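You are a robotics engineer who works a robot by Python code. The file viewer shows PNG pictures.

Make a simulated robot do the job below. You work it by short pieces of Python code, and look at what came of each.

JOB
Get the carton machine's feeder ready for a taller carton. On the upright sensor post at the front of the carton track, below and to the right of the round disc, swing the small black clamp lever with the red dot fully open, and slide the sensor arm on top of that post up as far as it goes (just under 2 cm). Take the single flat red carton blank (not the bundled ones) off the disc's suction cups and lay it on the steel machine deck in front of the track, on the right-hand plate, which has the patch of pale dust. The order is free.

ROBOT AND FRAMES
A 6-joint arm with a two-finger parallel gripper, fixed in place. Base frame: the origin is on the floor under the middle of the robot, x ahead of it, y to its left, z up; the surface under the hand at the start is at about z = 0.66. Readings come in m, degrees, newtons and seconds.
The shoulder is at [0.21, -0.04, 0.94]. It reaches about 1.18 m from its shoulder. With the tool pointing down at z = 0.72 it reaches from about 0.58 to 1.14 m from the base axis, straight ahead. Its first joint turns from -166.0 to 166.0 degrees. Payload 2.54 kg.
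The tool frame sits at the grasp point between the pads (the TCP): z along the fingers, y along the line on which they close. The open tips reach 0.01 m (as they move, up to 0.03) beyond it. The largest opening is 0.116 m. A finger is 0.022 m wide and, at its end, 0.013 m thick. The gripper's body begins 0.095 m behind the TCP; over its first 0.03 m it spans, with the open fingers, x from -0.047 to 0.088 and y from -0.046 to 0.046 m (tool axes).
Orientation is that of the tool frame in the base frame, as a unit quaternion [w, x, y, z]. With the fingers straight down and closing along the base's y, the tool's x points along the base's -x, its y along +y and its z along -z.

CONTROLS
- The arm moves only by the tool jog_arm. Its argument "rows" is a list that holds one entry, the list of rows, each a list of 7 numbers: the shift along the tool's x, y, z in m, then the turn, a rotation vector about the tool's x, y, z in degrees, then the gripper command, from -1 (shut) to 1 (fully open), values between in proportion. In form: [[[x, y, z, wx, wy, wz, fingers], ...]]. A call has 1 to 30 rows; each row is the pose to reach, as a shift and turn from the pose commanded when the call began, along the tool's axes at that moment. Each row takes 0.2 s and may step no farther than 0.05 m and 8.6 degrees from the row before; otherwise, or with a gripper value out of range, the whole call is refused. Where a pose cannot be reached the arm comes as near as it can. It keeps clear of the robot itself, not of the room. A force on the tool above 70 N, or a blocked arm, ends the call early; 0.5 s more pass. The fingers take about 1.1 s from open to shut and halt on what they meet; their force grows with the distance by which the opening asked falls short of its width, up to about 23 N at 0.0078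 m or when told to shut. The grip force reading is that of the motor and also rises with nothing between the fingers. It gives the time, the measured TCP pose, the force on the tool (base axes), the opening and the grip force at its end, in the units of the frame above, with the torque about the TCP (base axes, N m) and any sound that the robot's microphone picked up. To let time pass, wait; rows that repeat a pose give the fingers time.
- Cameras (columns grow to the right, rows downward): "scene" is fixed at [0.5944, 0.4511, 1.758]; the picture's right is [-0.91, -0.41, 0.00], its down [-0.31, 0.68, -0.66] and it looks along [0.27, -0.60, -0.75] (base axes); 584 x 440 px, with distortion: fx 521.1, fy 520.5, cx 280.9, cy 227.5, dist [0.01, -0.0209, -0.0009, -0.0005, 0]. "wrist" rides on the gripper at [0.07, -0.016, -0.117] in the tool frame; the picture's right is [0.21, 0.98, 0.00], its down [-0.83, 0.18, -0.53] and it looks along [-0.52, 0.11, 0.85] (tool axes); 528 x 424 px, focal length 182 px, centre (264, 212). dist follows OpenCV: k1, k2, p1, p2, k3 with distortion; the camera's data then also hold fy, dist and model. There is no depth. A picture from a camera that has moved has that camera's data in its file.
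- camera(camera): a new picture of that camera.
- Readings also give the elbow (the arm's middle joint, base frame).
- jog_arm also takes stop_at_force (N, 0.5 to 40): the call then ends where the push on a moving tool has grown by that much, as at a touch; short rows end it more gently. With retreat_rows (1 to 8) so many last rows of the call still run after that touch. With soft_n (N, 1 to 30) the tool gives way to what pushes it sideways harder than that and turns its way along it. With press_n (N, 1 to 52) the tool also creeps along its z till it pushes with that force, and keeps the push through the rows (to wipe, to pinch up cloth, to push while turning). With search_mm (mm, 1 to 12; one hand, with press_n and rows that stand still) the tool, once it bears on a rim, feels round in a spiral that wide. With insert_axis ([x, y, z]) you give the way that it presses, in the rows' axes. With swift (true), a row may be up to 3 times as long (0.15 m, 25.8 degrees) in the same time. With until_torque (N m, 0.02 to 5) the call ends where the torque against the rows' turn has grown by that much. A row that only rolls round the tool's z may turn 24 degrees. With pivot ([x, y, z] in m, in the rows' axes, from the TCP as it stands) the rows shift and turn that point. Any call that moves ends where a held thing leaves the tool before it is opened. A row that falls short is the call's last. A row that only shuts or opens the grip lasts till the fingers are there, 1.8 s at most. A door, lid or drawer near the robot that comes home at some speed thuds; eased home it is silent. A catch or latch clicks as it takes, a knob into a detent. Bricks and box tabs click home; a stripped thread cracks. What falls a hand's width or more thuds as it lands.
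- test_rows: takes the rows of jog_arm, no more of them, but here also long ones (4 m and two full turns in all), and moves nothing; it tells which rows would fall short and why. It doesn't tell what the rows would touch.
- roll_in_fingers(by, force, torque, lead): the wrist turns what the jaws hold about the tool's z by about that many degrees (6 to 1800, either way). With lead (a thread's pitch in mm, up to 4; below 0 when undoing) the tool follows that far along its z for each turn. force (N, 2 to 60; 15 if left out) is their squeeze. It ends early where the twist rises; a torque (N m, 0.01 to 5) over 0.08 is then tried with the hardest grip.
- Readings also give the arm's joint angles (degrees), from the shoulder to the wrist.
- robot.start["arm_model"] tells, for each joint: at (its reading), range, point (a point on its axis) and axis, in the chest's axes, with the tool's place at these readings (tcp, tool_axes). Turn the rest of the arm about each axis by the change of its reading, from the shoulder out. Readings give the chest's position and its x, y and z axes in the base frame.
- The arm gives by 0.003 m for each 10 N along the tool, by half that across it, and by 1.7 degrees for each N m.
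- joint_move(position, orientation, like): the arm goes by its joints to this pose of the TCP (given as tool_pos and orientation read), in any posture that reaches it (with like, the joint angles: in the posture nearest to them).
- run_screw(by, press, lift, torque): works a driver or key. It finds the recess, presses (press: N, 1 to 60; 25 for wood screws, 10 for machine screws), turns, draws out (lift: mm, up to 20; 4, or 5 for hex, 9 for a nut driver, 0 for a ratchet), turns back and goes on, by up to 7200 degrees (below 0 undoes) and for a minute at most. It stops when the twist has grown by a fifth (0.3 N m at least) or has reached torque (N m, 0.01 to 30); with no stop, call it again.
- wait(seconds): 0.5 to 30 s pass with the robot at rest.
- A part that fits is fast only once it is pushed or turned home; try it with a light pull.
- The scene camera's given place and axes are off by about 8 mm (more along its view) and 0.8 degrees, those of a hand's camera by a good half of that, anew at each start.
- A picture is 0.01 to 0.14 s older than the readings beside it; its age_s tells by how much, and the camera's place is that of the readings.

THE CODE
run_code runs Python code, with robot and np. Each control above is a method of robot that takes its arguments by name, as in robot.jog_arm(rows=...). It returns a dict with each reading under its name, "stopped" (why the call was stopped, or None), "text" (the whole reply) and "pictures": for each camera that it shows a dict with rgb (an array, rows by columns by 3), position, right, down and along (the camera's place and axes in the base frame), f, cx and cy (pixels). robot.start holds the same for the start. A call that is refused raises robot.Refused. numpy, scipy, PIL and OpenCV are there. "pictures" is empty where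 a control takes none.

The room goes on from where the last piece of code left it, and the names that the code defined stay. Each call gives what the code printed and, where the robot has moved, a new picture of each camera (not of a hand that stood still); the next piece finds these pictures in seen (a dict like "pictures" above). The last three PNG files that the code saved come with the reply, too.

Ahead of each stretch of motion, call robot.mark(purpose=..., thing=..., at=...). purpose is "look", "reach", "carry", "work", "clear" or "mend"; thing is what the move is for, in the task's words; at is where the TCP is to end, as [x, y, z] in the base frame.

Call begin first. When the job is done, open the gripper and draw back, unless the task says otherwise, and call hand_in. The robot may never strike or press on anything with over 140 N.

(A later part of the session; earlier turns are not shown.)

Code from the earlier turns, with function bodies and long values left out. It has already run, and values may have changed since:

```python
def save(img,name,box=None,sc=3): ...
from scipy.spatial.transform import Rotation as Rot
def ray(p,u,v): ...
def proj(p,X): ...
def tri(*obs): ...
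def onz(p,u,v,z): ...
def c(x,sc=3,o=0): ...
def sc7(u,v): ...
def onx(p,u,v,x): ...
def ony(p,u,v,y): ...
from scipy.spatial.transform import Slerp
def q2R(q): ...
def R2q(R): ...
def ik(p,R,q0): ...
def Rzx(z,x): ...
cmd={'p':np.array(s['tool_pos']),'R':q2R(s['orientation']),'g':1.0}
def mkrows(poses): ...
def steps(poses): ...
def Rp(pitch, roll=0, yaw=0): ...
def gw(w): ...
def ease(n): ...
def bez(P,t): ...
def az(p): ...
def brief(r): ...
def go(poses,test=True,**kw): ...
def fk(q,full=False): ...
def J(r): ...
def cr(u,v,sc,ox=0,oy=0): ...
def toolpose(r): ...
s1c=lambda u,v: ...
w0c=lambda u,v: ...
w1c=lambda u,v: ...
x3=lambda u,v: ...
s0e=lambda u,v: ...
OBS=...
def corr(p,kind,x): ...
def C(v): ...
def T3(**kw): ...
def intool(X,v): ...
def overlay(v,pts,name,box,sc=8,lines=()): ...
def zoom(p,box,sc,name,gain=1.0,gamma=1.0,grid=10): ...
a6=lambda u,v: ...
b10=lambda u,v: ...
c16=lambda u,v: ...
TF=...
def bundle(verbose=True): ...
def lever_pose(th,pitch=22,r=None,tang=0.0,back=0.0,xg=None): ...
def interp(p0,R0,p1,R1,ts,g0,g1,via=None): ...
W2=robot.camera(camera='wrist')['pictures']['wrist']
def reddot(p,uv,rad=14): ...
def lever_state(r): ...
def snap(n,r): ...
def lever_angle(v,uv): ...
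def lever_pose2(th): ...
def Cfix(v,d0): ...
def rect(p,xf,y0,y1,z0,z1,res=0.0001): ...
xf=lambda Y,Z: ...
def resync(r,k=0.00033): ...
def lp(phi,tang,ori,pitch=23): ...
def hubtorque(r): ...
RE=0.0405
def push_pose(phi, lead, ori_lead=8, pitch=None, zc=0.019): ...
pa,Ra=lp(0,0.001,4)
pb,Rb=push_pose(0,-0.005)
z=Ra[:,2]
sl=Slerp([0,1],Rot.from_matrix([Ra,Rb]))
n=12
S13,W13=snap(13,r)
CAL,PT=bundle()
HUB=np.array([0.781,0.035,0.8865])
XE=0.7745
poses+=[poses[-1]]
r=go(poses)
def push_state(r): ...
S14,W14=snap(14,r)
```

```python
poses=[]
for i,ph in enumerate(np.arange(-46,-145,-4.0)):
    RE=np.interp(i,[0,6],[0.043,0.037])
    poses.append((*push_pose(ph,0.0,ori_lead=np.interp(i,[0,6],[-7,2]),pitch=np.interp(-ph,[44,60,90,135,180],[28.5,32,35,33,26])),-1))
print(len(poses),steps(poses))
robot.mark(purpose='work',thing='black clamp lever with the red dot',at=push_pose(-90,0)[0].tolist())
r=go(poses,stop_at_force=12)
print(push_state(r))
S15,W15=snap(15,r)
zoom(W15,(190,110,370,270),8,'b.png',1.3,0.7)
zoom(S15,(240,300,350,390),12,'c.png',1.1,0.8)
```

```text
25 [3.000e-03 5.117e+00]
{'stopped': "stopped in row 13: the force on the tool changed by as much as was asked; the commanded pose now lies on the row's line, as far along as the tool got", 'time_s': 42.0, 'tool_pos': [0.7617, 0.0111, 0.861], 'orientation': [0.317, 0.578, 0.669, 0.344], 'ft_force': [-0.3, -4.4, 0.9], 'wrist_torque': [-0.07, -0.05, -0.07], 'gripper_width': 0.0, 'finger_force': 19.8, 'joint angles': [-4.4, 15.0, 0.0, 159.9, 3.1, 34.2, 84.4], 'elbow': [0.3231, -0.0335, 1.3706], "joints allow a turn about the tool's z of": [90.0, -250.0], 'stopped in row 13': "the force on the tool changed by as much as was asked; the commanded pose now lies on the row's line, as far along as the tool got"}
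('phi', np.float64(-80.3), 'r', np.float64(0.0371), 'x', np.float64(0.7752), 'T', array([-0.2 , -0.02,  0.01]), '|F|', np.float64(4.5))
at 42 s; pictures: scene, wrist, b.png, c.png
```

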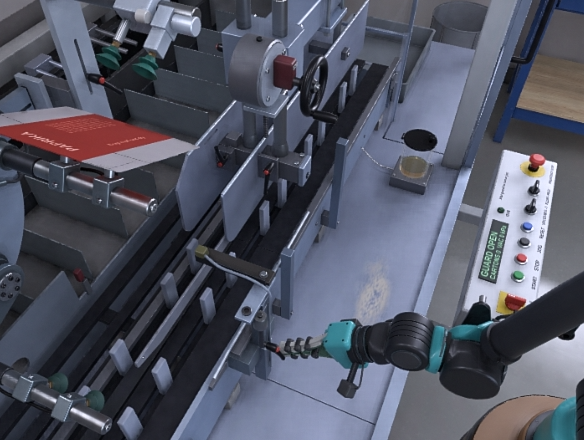

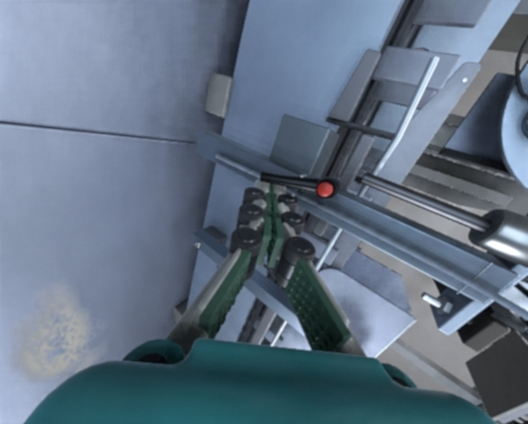

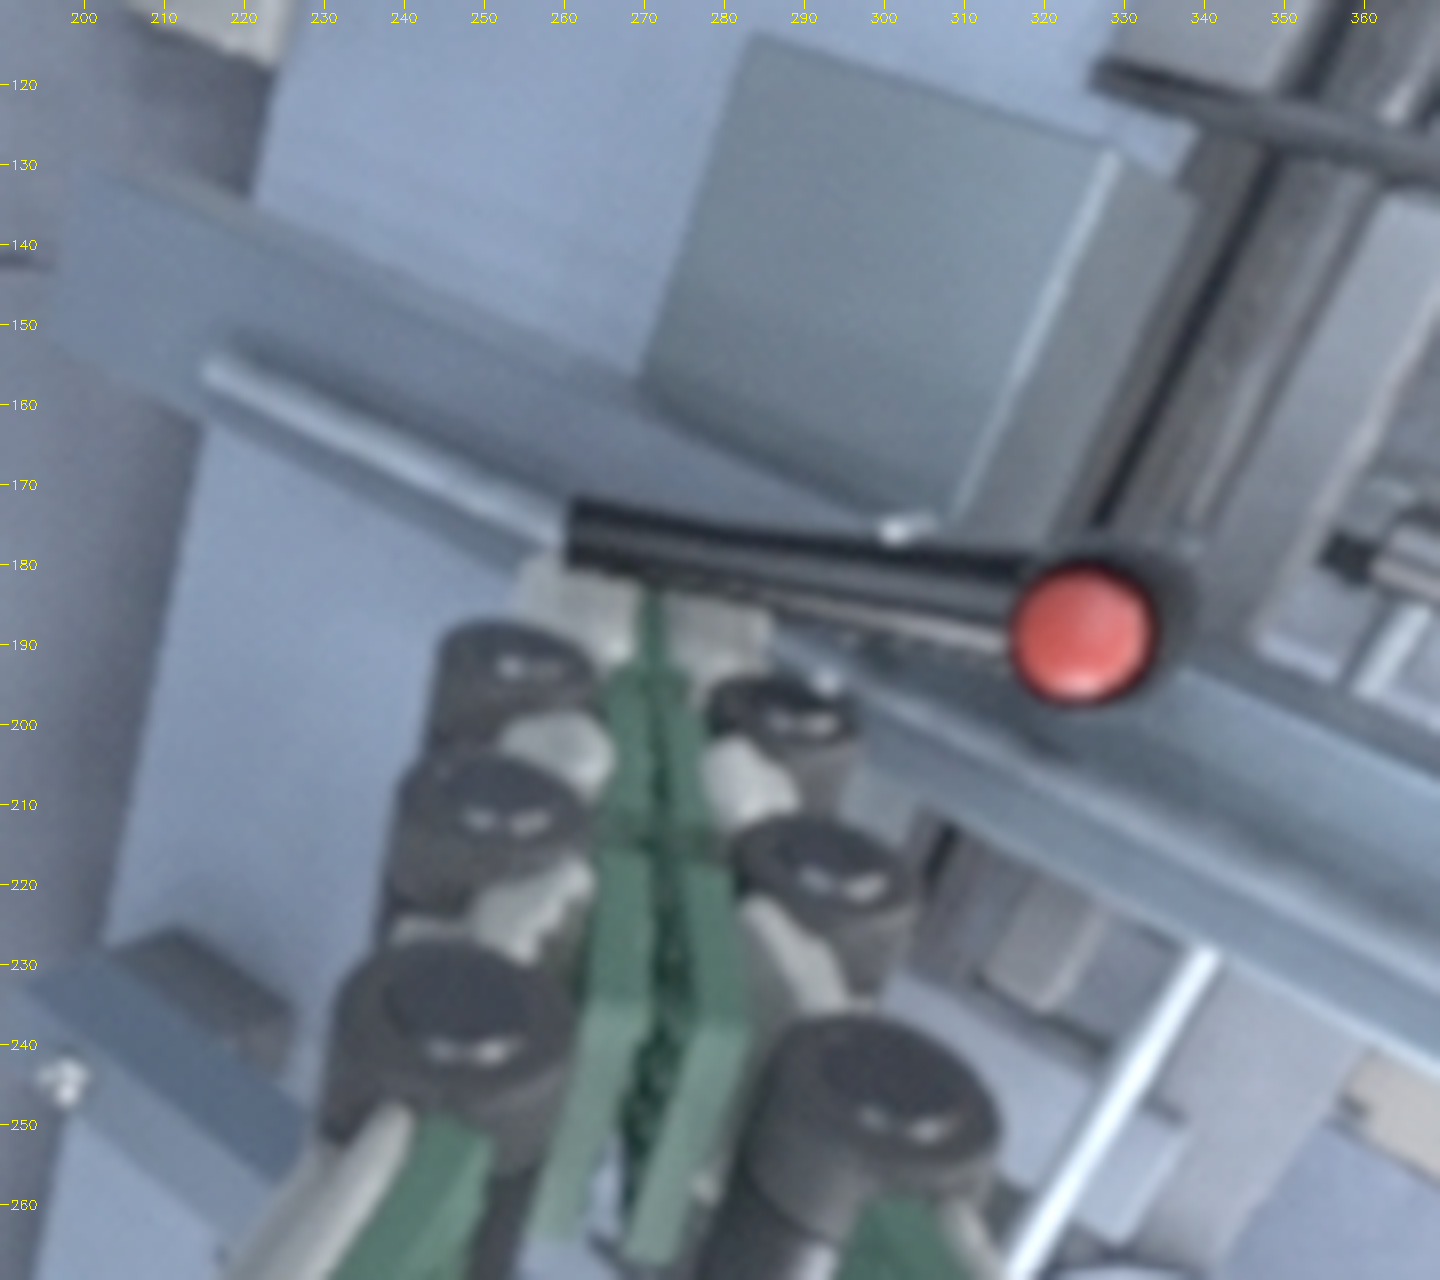

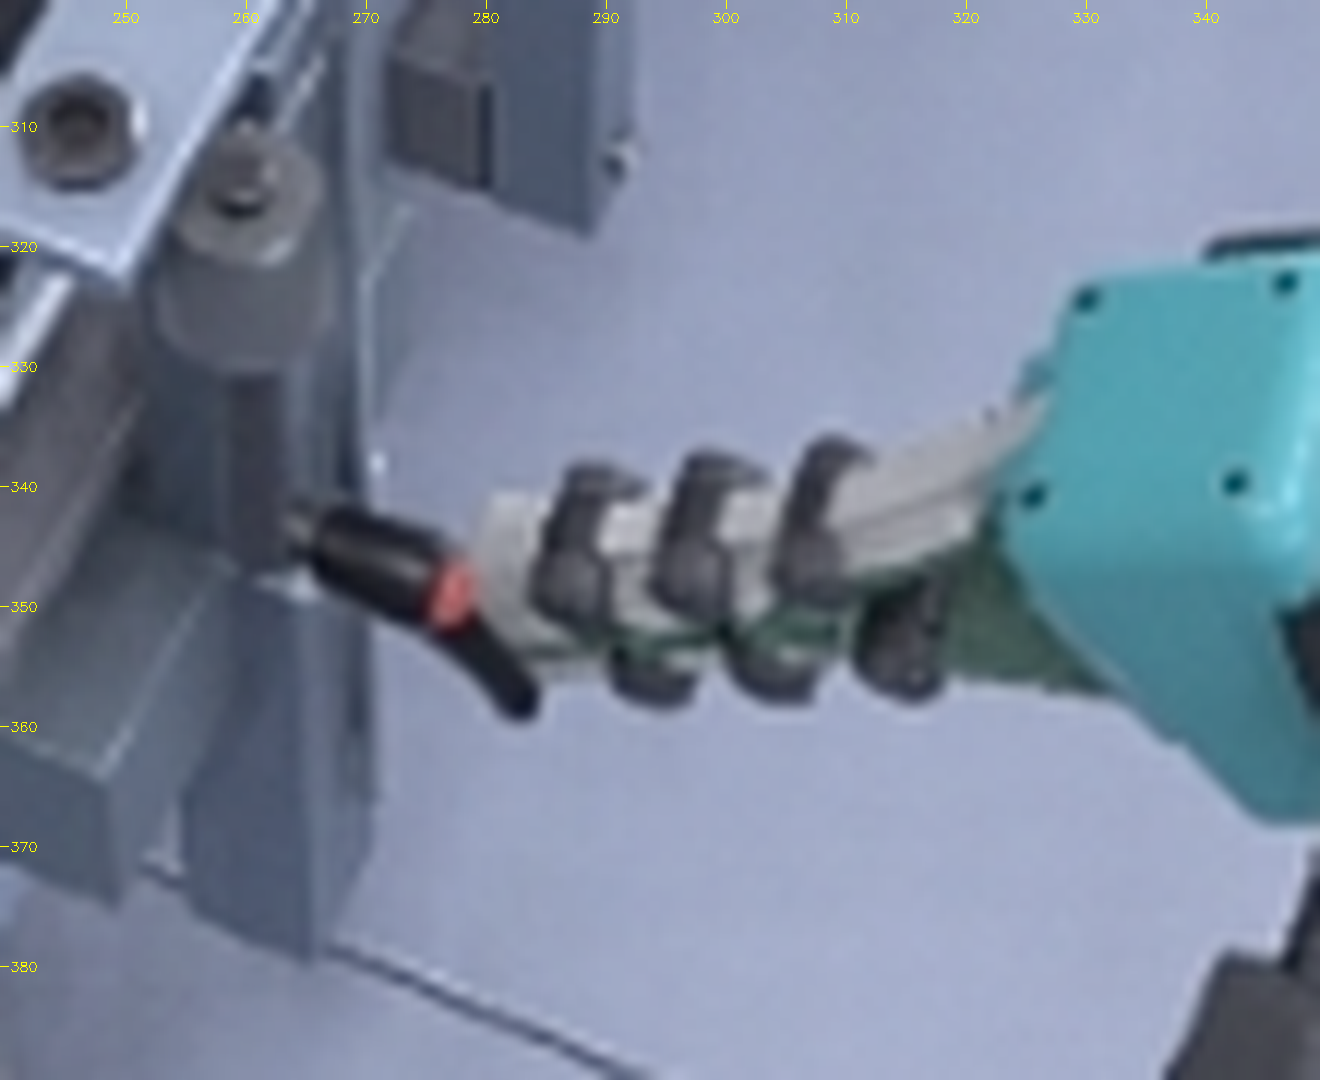

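```python
def ang2(v,uv,d0,x=0.7735):
    p=Cfix(v,d0);d=onx(p,*uv,x)-PT['dot'];return np.degrees(np.arctan2(d[2],-d[1])).round(1),np.hypot(d[1],d[2]).round(4)
for x in (0.772,0.774,0.776):
    print(x,ang2('W2',(264.5,218.5),(273,157),x),ang2('W13',(262.3,176.3),(323,175),x),ang2('W14',(272,175.2),(328,200),x),ang2('W15',(260.5,176.2),(325,188),x))
X,e=T3(W15=(260.5,176.2),S15=cr(522,708,12,240,300));d=X-PT['dot'];print(X,e,np.degrees(np.arctan2(d[2],-d[1])))
```

```text
0.772 (np.float64(3.5), np.float64(0.0476)) (np.float64(-0.3), np.float64(0.0485)) (np.float64(-47.7), np.float64(0.0474)) (np.float64(-78.1), np.float64(0.0489))
0.774 (np.float64(2.7), np.float64(0.0488)) (np.float64(-0.4), np.float64(0.0485)) (np.float64(-47.8), np.float64(0.0477)) (np.float64(-77.7), np.float64(0.0501))
0.776 (np.float64(1.9), np.float64(0.0499)) (np.float64(-0.5), np.float64(0.0484)) (np.float64(-47.9), np.float64(0.0479)) (np.float64(-77.3), np.float64(0.0513))
[0.7724 0.0243 0.8396] [0.001, 0.001] -76.5499147946632
at 42 s; pictures: none, as the robot has not moved
```

```python
w2z=lambda u,v:cr(u,v,4,130,0)
print('top -y',T3(W0=w0c(277,443),S1=s1c(440,98),W1=w1c(1205,1140),W2=w2z(1203,1055)))
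print('top +y',T3(W0=w0c(430,465),S1=s1c(393,180),W1=w1c(1280,990),W2=w2z(1277,958)))
print('bot -y',T3(W1=w1c(1150,1125),W2=w2z(1165,1037)),onx(C('W1'),*w1c(1150,1125),0.818),onx(C('W2'),*w2z(1165,1037),0.818))
print('bot +y',onx(C('W1'),*w1c(1230,975),0.818),onx(C('W2'),*w2z(1240,930),0.818))
print('plate bottom',onx(C('W1'),*w1c(1055,1095),0.8148),onx(C('W2'),*w2z(1080,1022),0.8148))
print('far end',onz(C('W0'),*w0c(85,1138),1.030), 'plate rear',onz(C('W0'),*w0c(740,700),1.013))
# cable by epipolar matching
cw=[w0c(*a) for a in ((548,420),(540,520),(520,640),(480,750),(430,850),(360,970),(290,1065),(235,1120))]
cs=np.array([cr(u,v,7,180,220) for u,v in ((180,255),(230,300),(290,340),(380,372),(470,405),(560,450),(610,485),(630,530),(635,600))])
csd=np.vstack([np.linspace(a,b,20) for a,b in zip(cs,cs[1:])])
for uv in cw:
    best=min((T3(W0=uv,S0=tuple(q)) for q in csd),key=lambda t:t[1][0]);print(best)
zoom(W2,(380,170,528,290),10,'a.png',1.3,0.7)
zoom(W13,(225,255,345,345),12,'b.png',1.3,0.7)
zoom(W15,(400,230,528,360),10,'c.png',1.3,0.7)
```

```text
top -y (array([ 0.8162, -0.0302,  1.0294]), [0.0007, 0.0006, 0.0013, 0.0011])
top +y (array([ 0.8152, -0.0042,  1.0291]), [0.0005, 0.0015, 0.0025, 0.0009])
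bot -y (array([ 0.8145, -0.0292,  1.0212]), [0.0003, 0.0003]) [ 0.818  -0.0309  1.0215] [ 0.818  -0.0309  1.0232]
bot +y [ 0.818  -0.0034  1.0213] [ 0.818  -0.0025  1.0232]
plate bottom [ 0.8148 -0.0315  1.0067] [ 0.8148 -0.0317  1.0063]
far end [ 0.9601 -0.0292  1.03  ] plate rear [0.844 0.073 1.013]
(array([0.8046, 0.014 , 1.023 ]), [0.0001, 0.0001])
(array([0.8177, 0.0129, 1.0403]), [0.0002, 0.0002])
(array([0.8352, 0.0144, 1.0479]), [0.0002, 0.0002])
(array([0.8536, 0.0142, 1.0497]), [0.0001, 0.0001])
(array([0.8737, 0.0132, 1.0477]), [0.0, 0.0])
(array([0.9014, 0.0105, 1.0434]), [0.0002, 0.0002])
(array([0.9248, 0.004 , 1.0434]), [0.0001, 0.0001])
(array([ 0.9395, -0.0025,  1.042 ]), [0.0012, 0.0012])
at 42 s; pictures: a.png, b.png, c.png
```

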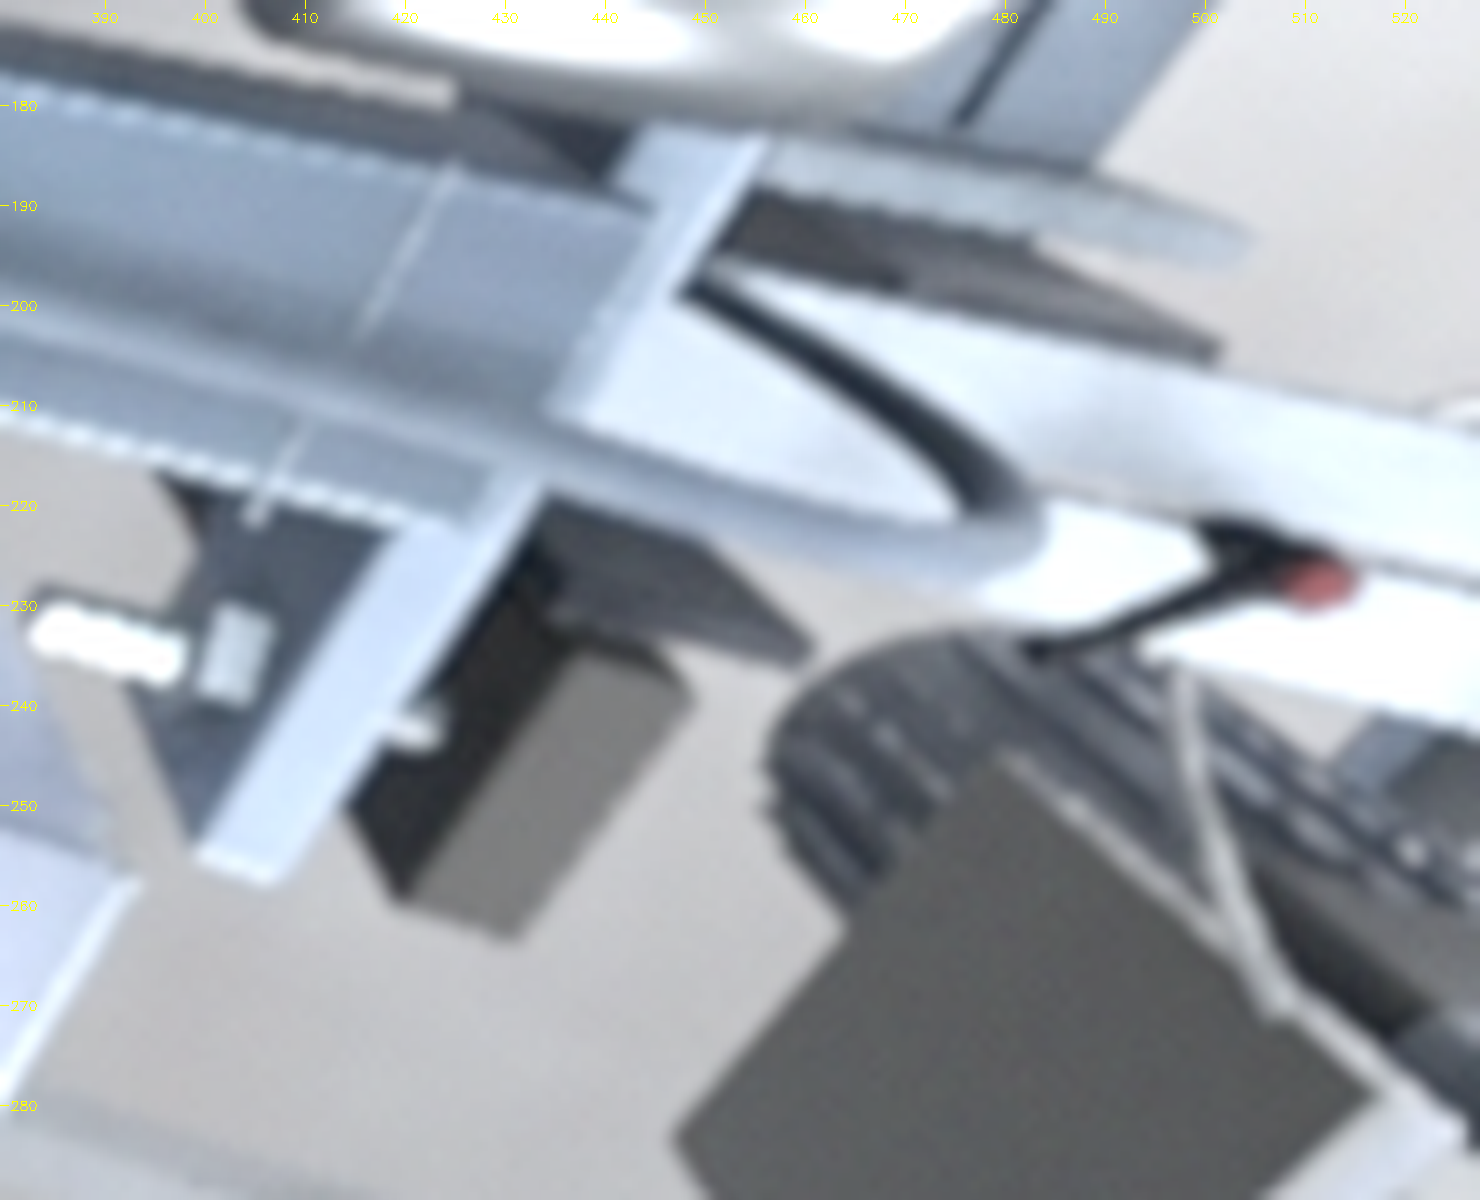

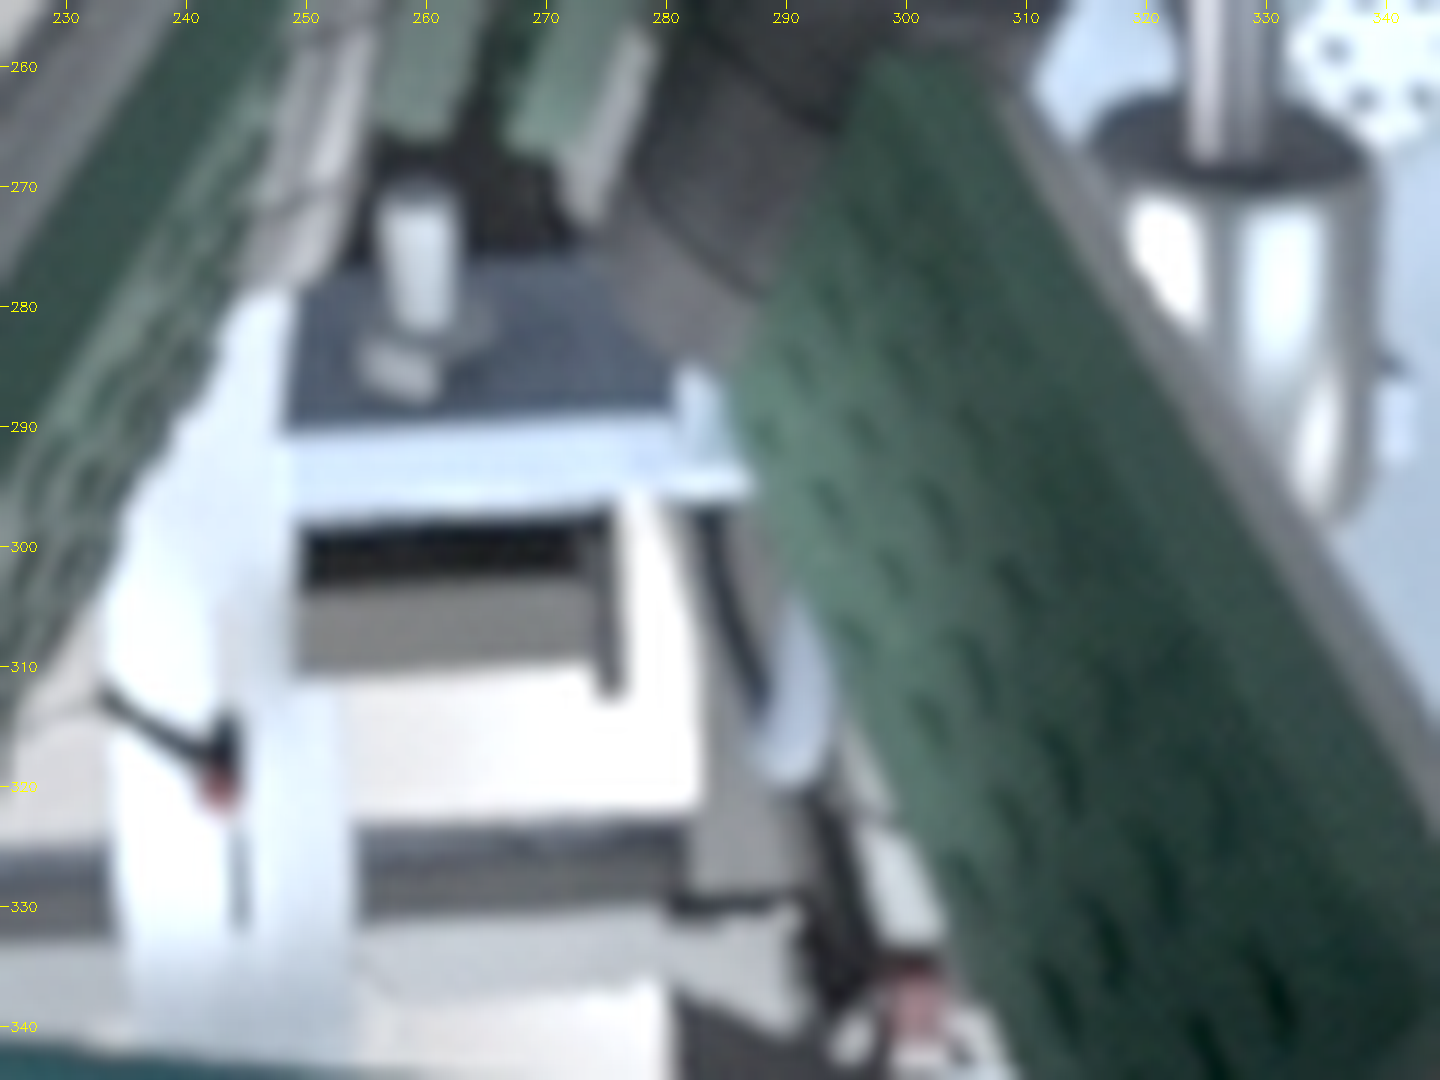

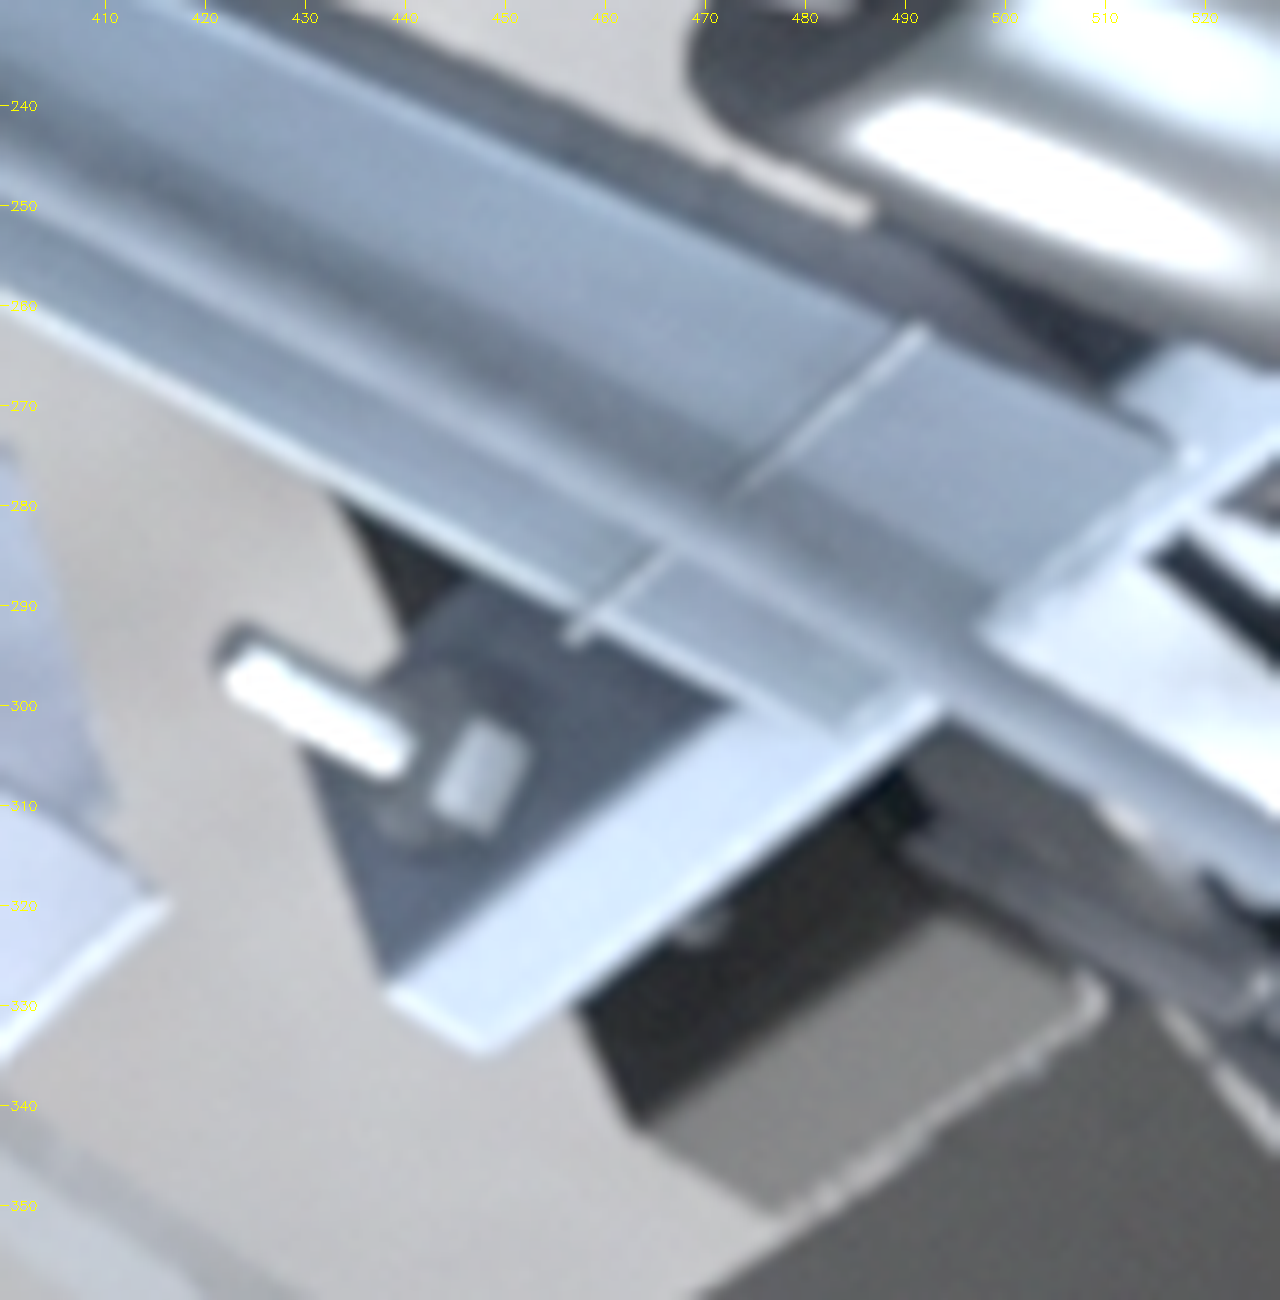

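```python
resync(r,0.0002)
YS=-0.0185;ZS=1.0185
def stack_pose(xtip,dz=0,pitch=6):
    R=Rp(pitch,90,az([xtip,YS]));return np.array([xtip,YS,ZS+dz])-0.030*R[:,2],R
p0,R0=cmd['p'].copy(),cmd['R'].copy();p1,R1=stack_pose(0.797)
a=p0+[0,-0.006,0]
first=[(p0+[0,-0.003,0],R0,-1),(p0+[-0.002,-0.008,0.002],R0,-1)]
sl=Slerp([0,1],Rot.from_matrix([R0,R1]));poses=list(first)
for t in ease(13):
    p=bez([first[-1][0],p0+[-0.02,-0.025,0.025],p1+[-0.03,0,-0.02],p1],t);R=sl(min(t,1)).as_matrix()
    poses.append((p,R,gw(0.046*np.clip((t-0.2)/0.5,0,1))))
print(steps(poses));q=J(r)
for p,R,g in poses[::2]:
    q,e=ik(p,R,q);print(p.round(3),q.round(0))
robot.mark(purpose='reach',thing='sensor arm',at=p1.tolist())
r=go(poses)
print('offset',(np.array(r['tool_pos'])-cmd['p']).round(4))
S16,W16=snap(16,r)
zoom(W16,(190,110,370,270),8,'b.png',1.3,0.7)
zoom(W16,(300,60,528,330),6,'a.png',1.2,0.8,grid=20)
zoom(S16,(220,250,340,380),10,'c.png',1.1,0.8)
```

```text
[0.028 3.96 ]
[0.762 0.009 0.861] [ -4.  15. 160.   3.  34.  84.]
[0.759 0.003 0.864] [ -3.  14. 160.   5.  34.  83.]
[ 0.755 -0.001  0.873] [ -3.  13. 161.   5.  31.  82.]
[ 0.748 -0.009  0.904] [ -2.   9. 159.   6.  26.  81.]
[ 0.746 -0.016  0.957] [ -2.   2. 153.   8.  18.  81.]
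[ 0.754 -0.019  1.001] [ -2.  -1. 148.   7.  11.  83.]
[ 0.763 -0.02   1.018] [ -2.  -0. 148.   3.   7.  87.]
[ 0.767 -0.02   1.022] [ -2.   1. 149.  -0.   6.  90.]
{'stopped': None, 'time_s': 45.5, 'tool_pos': [0.7674, -0.0198, 1.0217], 'orientation': [0.463, 0.515, 0.538, 0.48], 'ft_force': [0.3, -0.7, 0.4], 'wrist_torque': [0.03, -0.01, 0.0], 'gripper_width': 0.0459, 'finger_force': 0.0, 'joint angles': [-1.7, 0.8, 0.0, 148.3, 5.6, 6.3, 84.2], 'elbow': [0.2131, -0.0425, 1.386], "joints allow a turn about the tool's z of": [90.0, -260.0]}
offset [ 0.0002 -0.0002  0.0001]
at 45 s; pictures: scene, wrist, b.png, a.png, c.png
```

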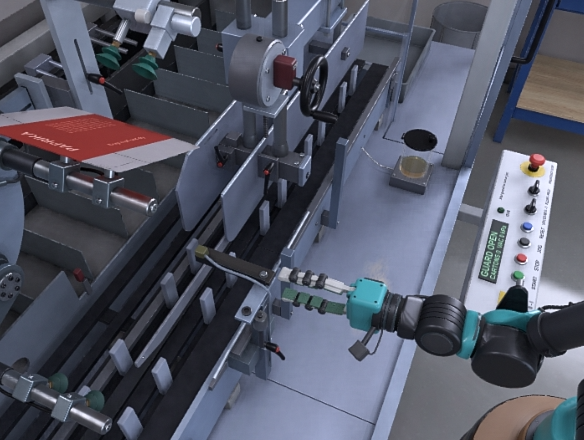

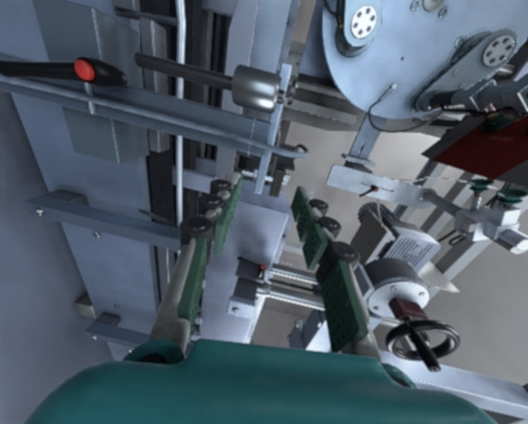

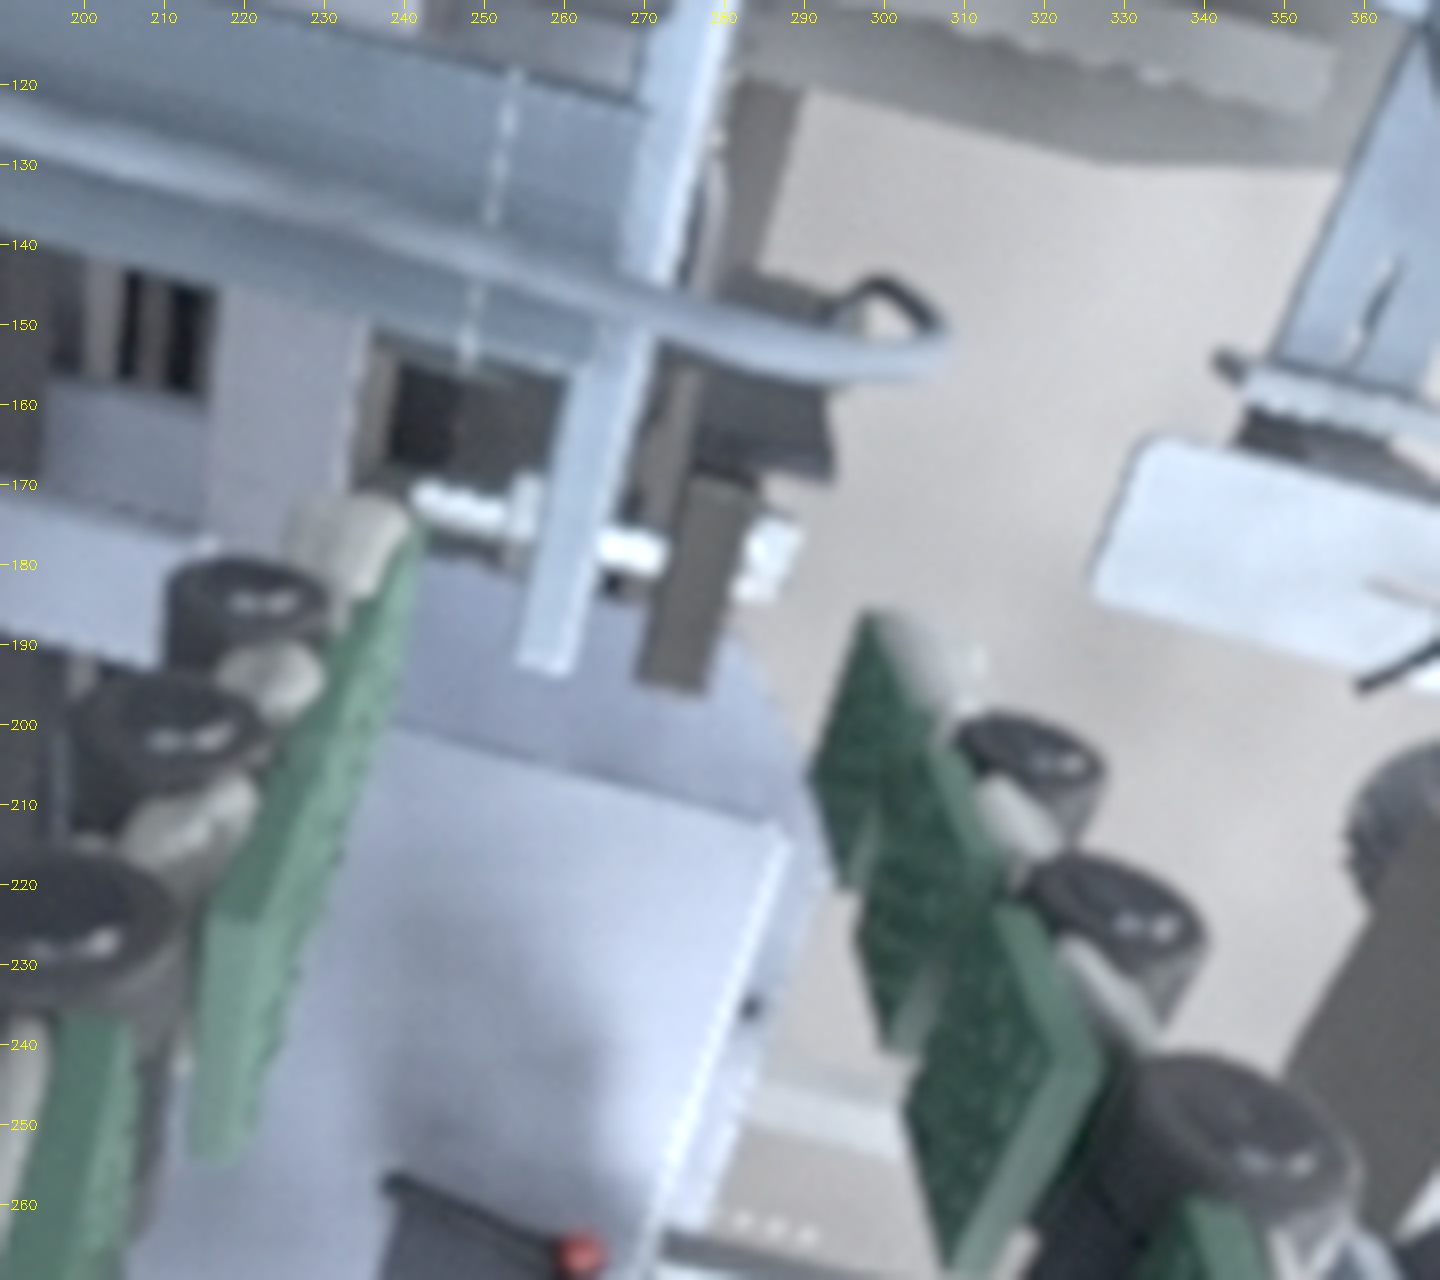

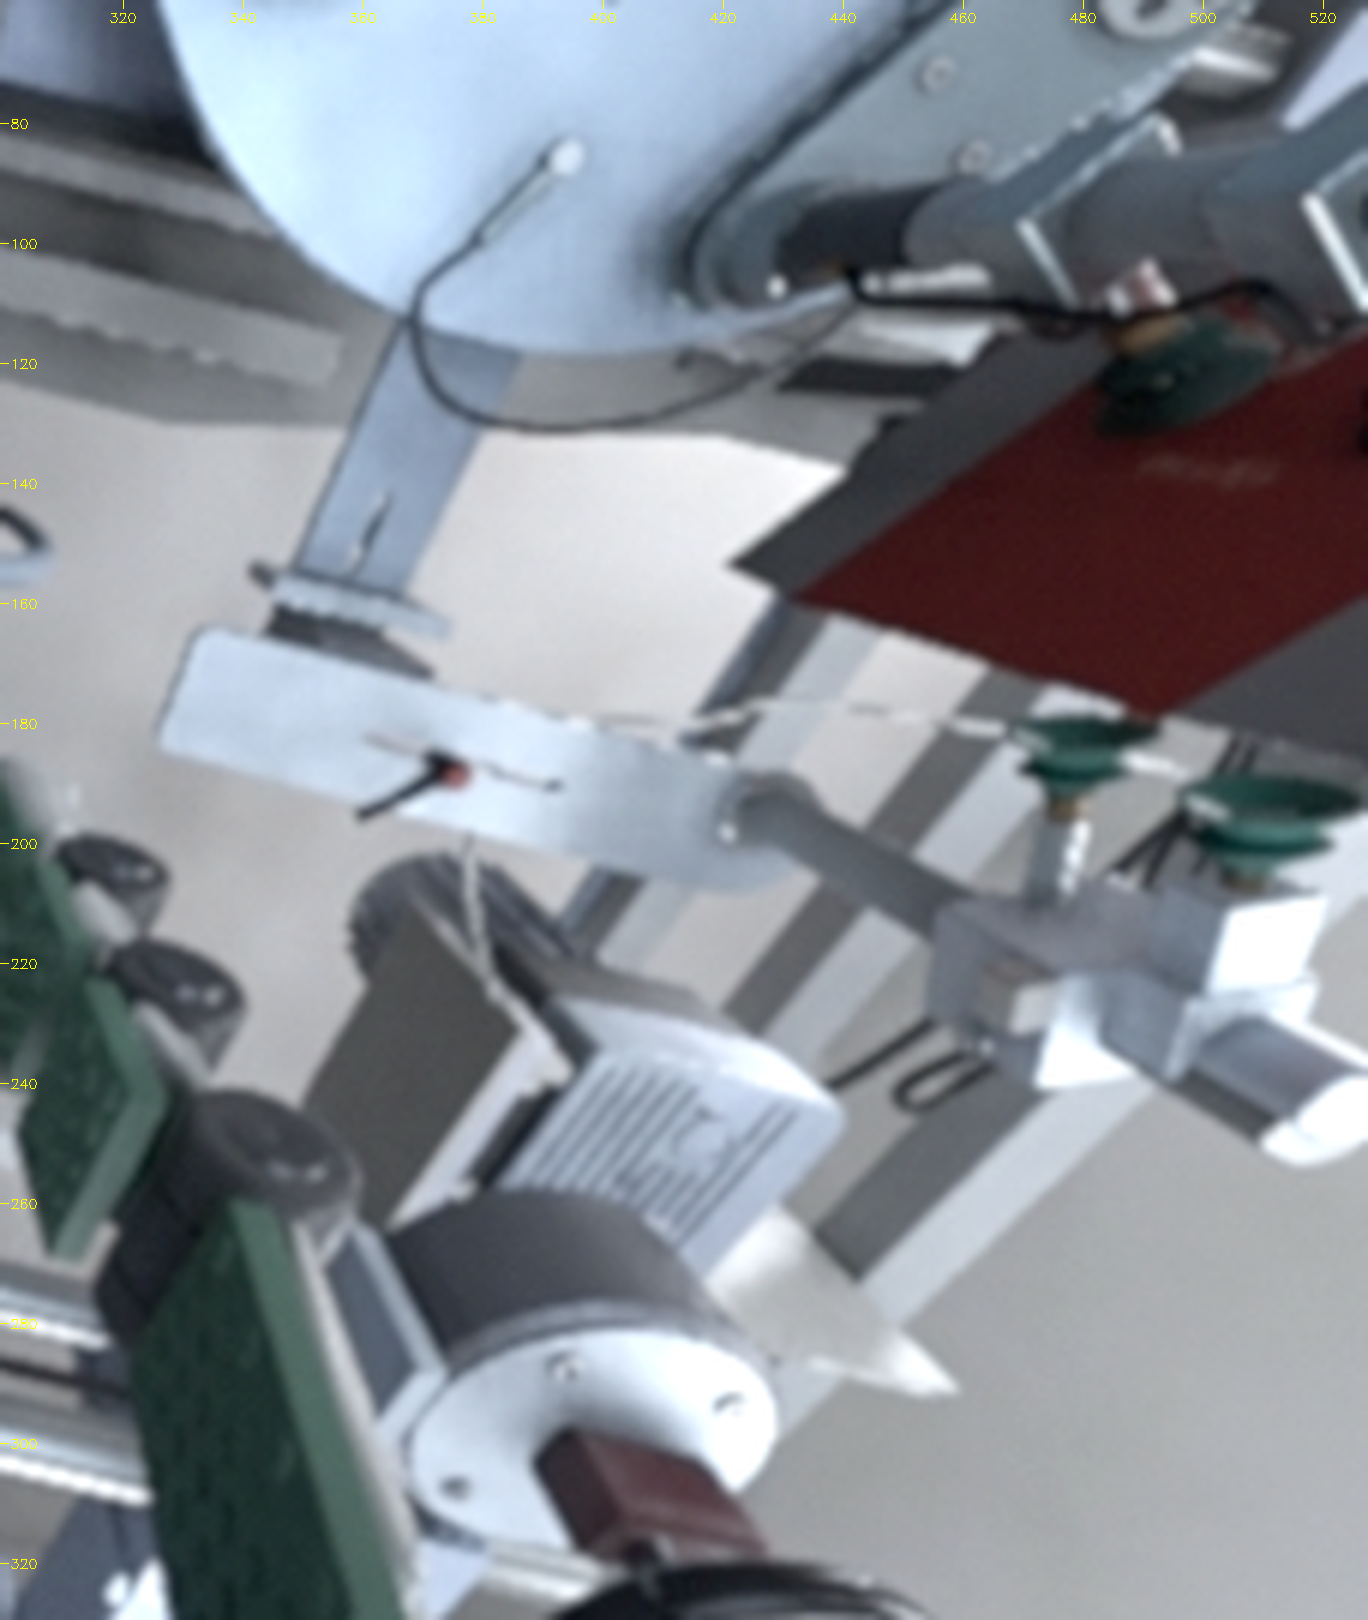

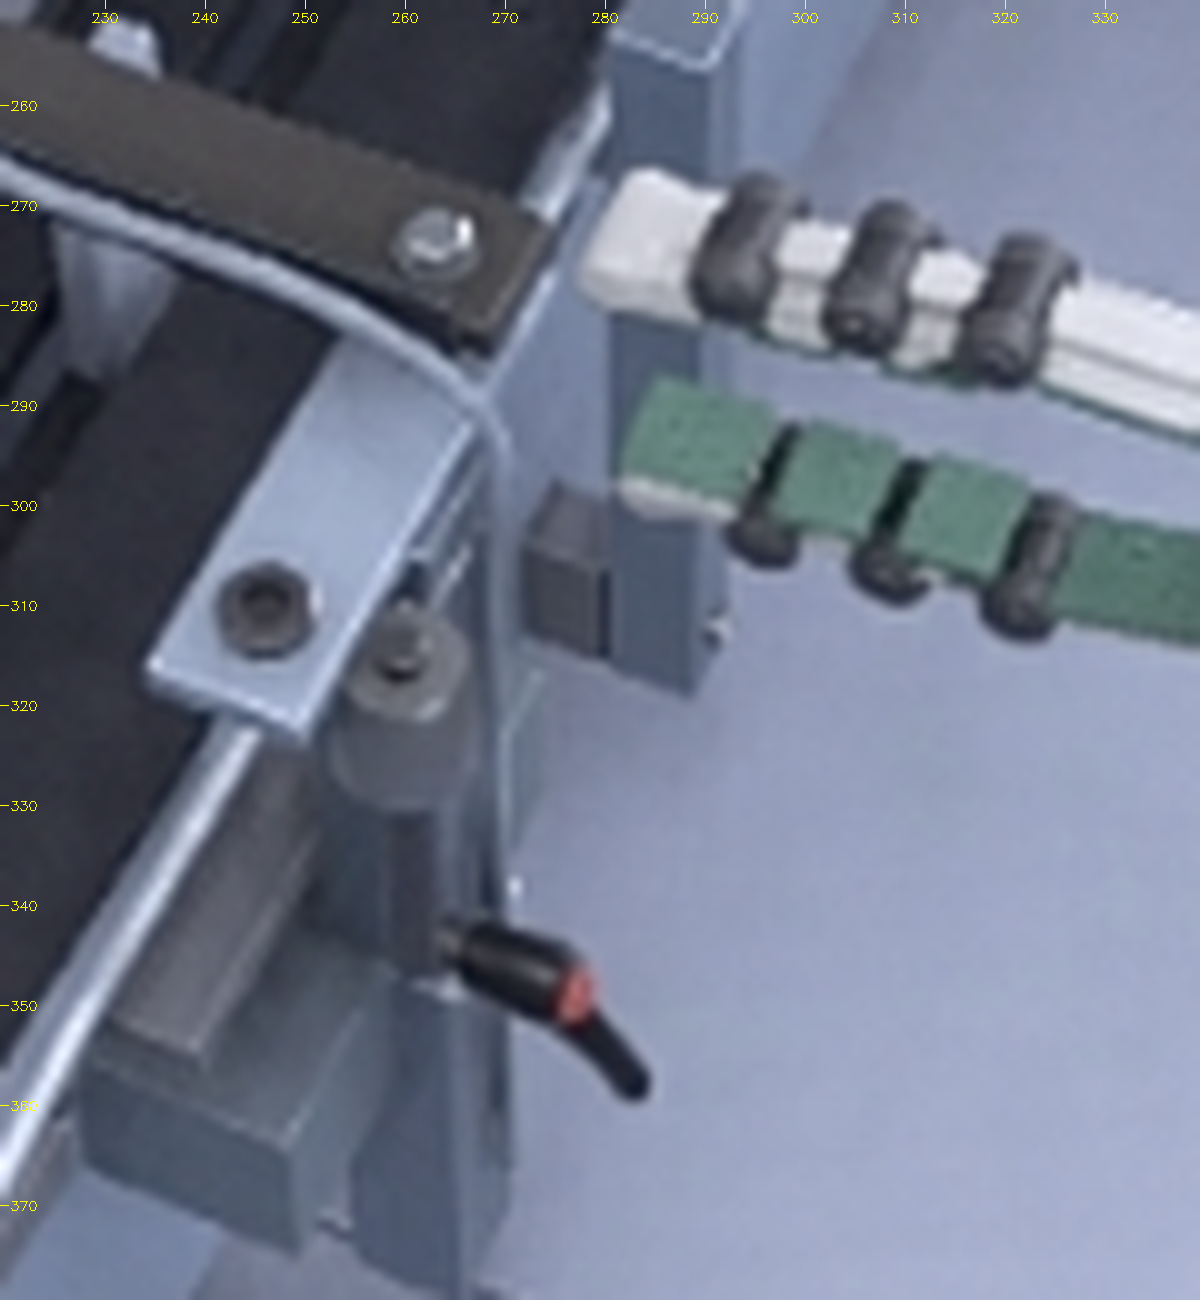

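```python
b8=lambda u,v:cr(u,v,8,190,110);a16=lambda u,v:cr(u,v,6,300,60);c10=lambda u,v:cr(u,v,10,220,250)
OBS.pop('tipb')
OBS['pl_fr']['W16']=b8(567,675);OBS['bolt']['W16']=b8(790,560);OBS['dot3']['W16']=a16(456,775);OBS['dot']['W16']=reddot(W16,(85,70))
OBS['bar_r']=dict(W0=w0c(277,443),S1=s1c(440,98),W1=w1c(1205,1140),W2=w2z(1203,1055),W16=b8(705,695))
OBS['bar_l']=dict(W0=w0c(430,465),S1=s1c(393,180),W1=w1c(1280,990),W2=w2z(1277,958),W16=b8(757,485))
OBS['bl_far']={'S0':sc7(460,183),'W16':a16(726,566)};OBS['bl_r1']={'S0':sc7(660,236),'W16':a16(790,600)};OBS['bl_r2']={'S0':sc7(1215,405),'W16':a16(1155,715)}
OBS['dot2']['W16']=b8(580,1253);OBS['flange']['W16']=(364.5,21.5)
TF['m_tip']=([.011,.023,0.027],[.0007,.001,.01],[('W16',1,1,b8(862,610)),('W16',-1,1,b8(805,778)),('S16',1,-1,c10(620,475)),('S16',-1,-1,c10(655,378))])
CAL,PT=bundle()
for k in('pl_fr','bar_r','bar_l','bolt'): print(k,intool(PT[k],'W16'))
```

```text
scene [ 0.0064  0.0104 -0.018 ] [ 0.26  0.06 -0.12] wrist [-0.0018  0.0016  0.0063] [ 0.23 -0.44 -0.06]
dot [0.7805 0.0358 0.8875] [0.8 0.4 0.5]
tip [ 0.7746 -0.012   0.8898] [1.  0.8 0.7]
bolt [ 0.8307 -0.016   1.0341] [0.7 0.5 0.6]
cap [0.8294 0.0573 1.0184] [0.8 0.8 0.8]
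knob [0.8056 0.0526 1.0159] [1.2 0.6 0.6]
pl_fl [0.8159 0.0708 1.0116] [0.7 0.4 0.5]
pl_fr [ 0.8154 -0.0317  1.0107] [0.7 0.5 0.4]
p2bolt [ 0.824  -0.1349  0.7415] [1.7 1.3 1.6]
flag [1.205  0.0647 0.9233] [2.8 1.4 2.8]
dot3 [ 1.1395 -0.0782  1.299 ] [1.6 1.1 1.2]
blk [0.8225 0.0742 0.8619] [1.3 0.5 0.7]
rod1 [0.8553 0.1431 0.9057] [1.1 0.6 0.5]
rod2 [ 0.8562 -0.2966  0.9088] [1.1 1.7 1.7]
seam [ 5.722e-01 -5.000e-04  6.623e-01] [1.4 1.3 3.4]
dot2 [ 0.9327 -0.2427  1.0451] [1.1 1.3 1.2]
sens [ 0.9502 -0.0092  1.0476] [1.2 0.8 1.8]
railscrew [0.9737 0.1728 0.9423] [1.2 0.7 0.7]
flange [1.1507 0.2227 1.1198] [5.3 2.1 1.8]
bar_r [ 0.8169 -0.0306  1.028 ] [0.6 0.5 0.5]
bar_l [ 0.8155 -0.0042  1.0273] [0.6 0.5 0.5]
bl_far [1.1081 0.0312 1.3304] [1.6 1.2 1.3]
bl_r1 [1.0642 0.026  1.3272] [1.4 1.1 1.2]
bl_r2 [0.9366 0.0253 1.3262] [0.9 0.8 1.1]
scrR [ 0.0169  0.0438 -0.1417]
scrF [ 0.0168  0.0443 -0.1082]
o_tip [0.0106 0.0574 0.0088]
o_b [ 0.0104  0.0585 -0.0138]
o_b2 [ 0.0101  0.0594 -0.0374]
c_tip [0.0102 0.0147 0.031 ]
c_b3 [ 0.0107  0.0175 -0.0398]
m_tip [0.0105 0.0214 0.0275]
[(('dot', 'W13'), [0.2, -1.3]), (('blk', 'W13'), [1.2, -0.8]), (('bar_r', 'W1'), [-0.8, 1.3]), (('bar_l', 'S1'), [-0.2, 1.3]), (('bar_l', 'W1'), [-0.5, 2.1]), (('o_tip', 'W0'), [-1.3, 0.4]), (('o_b', 'W0'), [-1.2, 0.0]), (('o_b', 'W0'), [-1.8, -0.9]), (('o_b2', 'W0'), [-2.2, 1.0]), (('o_b2', 'W0'), [-1.9, -1.4]), (('c_tip', 'W1'), [1.3, 1.0]), (('c_tip', 'W1'), [2.0, -0.4]), (('c_b3', 'W1'), [1.7, 1.1]), (('c_b3', 'W1'), [2.4, -0.3]), (('c_b3', 'W1'), [3.0, -0.4]), (('m_tip', 'S16'), [1.3, -0.4])]
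pl_fr [-0.0138 -0.0058  0.0484]
bar_r [-0.0128  0.0116  0.0481]
bar_l [0.0136 0.0109 0.0478]
bolt [0.0012 0.0193 0.0617]
at 45 s; pictures: none, as the robot has not moved
```

```python
ZS=1.0175
pg,Rg=stack_pose(0.8228)
poses=[(*stack_pose(x),gw(w)) for x,w in ((0.803,.046),(0.811,.043),(0.817,.040),(0.821,.038),(0.8228,.036))]+[(pg,Rg,-1),(pg,Rg,-1)]
robot.mark(purpose='reach',thing='sensor arm',at=pg.tolist())
r=go(poses)
print('offset',(np.array(r['tool_pos'])-cmd['p']).round(4))
S17,W17=snap(17,r)
zoom(W17,(190,110,370,270),8,'b.png',1.3,0.7)
zoom(S17,(220,250,340,330),12,'c.png',1.1,0.8)
```

```text
{'stopped': None, 'time_s': 47.6, 'tool_pos': [0.7926, -0.0199, 1.0204], 'orientation': [0.461, 0.516, 0.538, 0.481], 'ft_force': [-3.1, 0.4, 0.0], 'mean force': [-2.87, 0.09, 0.03], 'wrist_torque': [0.05, 0.09, -0.02], 'gripper_width': 0.0254, 'finger_force': 23.4, 'joint angles': [-1.7, 3.8, 0.0, 148.1, 5.8, 6.4, 84.1], 'elbow': [0.2383, -0.037, 1.3839], "joints allow a turn about the tool's z of": [90.0, -270.0]}
offset [-0.0004 -0.0003 -0.0002]
at 48 s; pictures: scene, wrist, b.png, c.png
```

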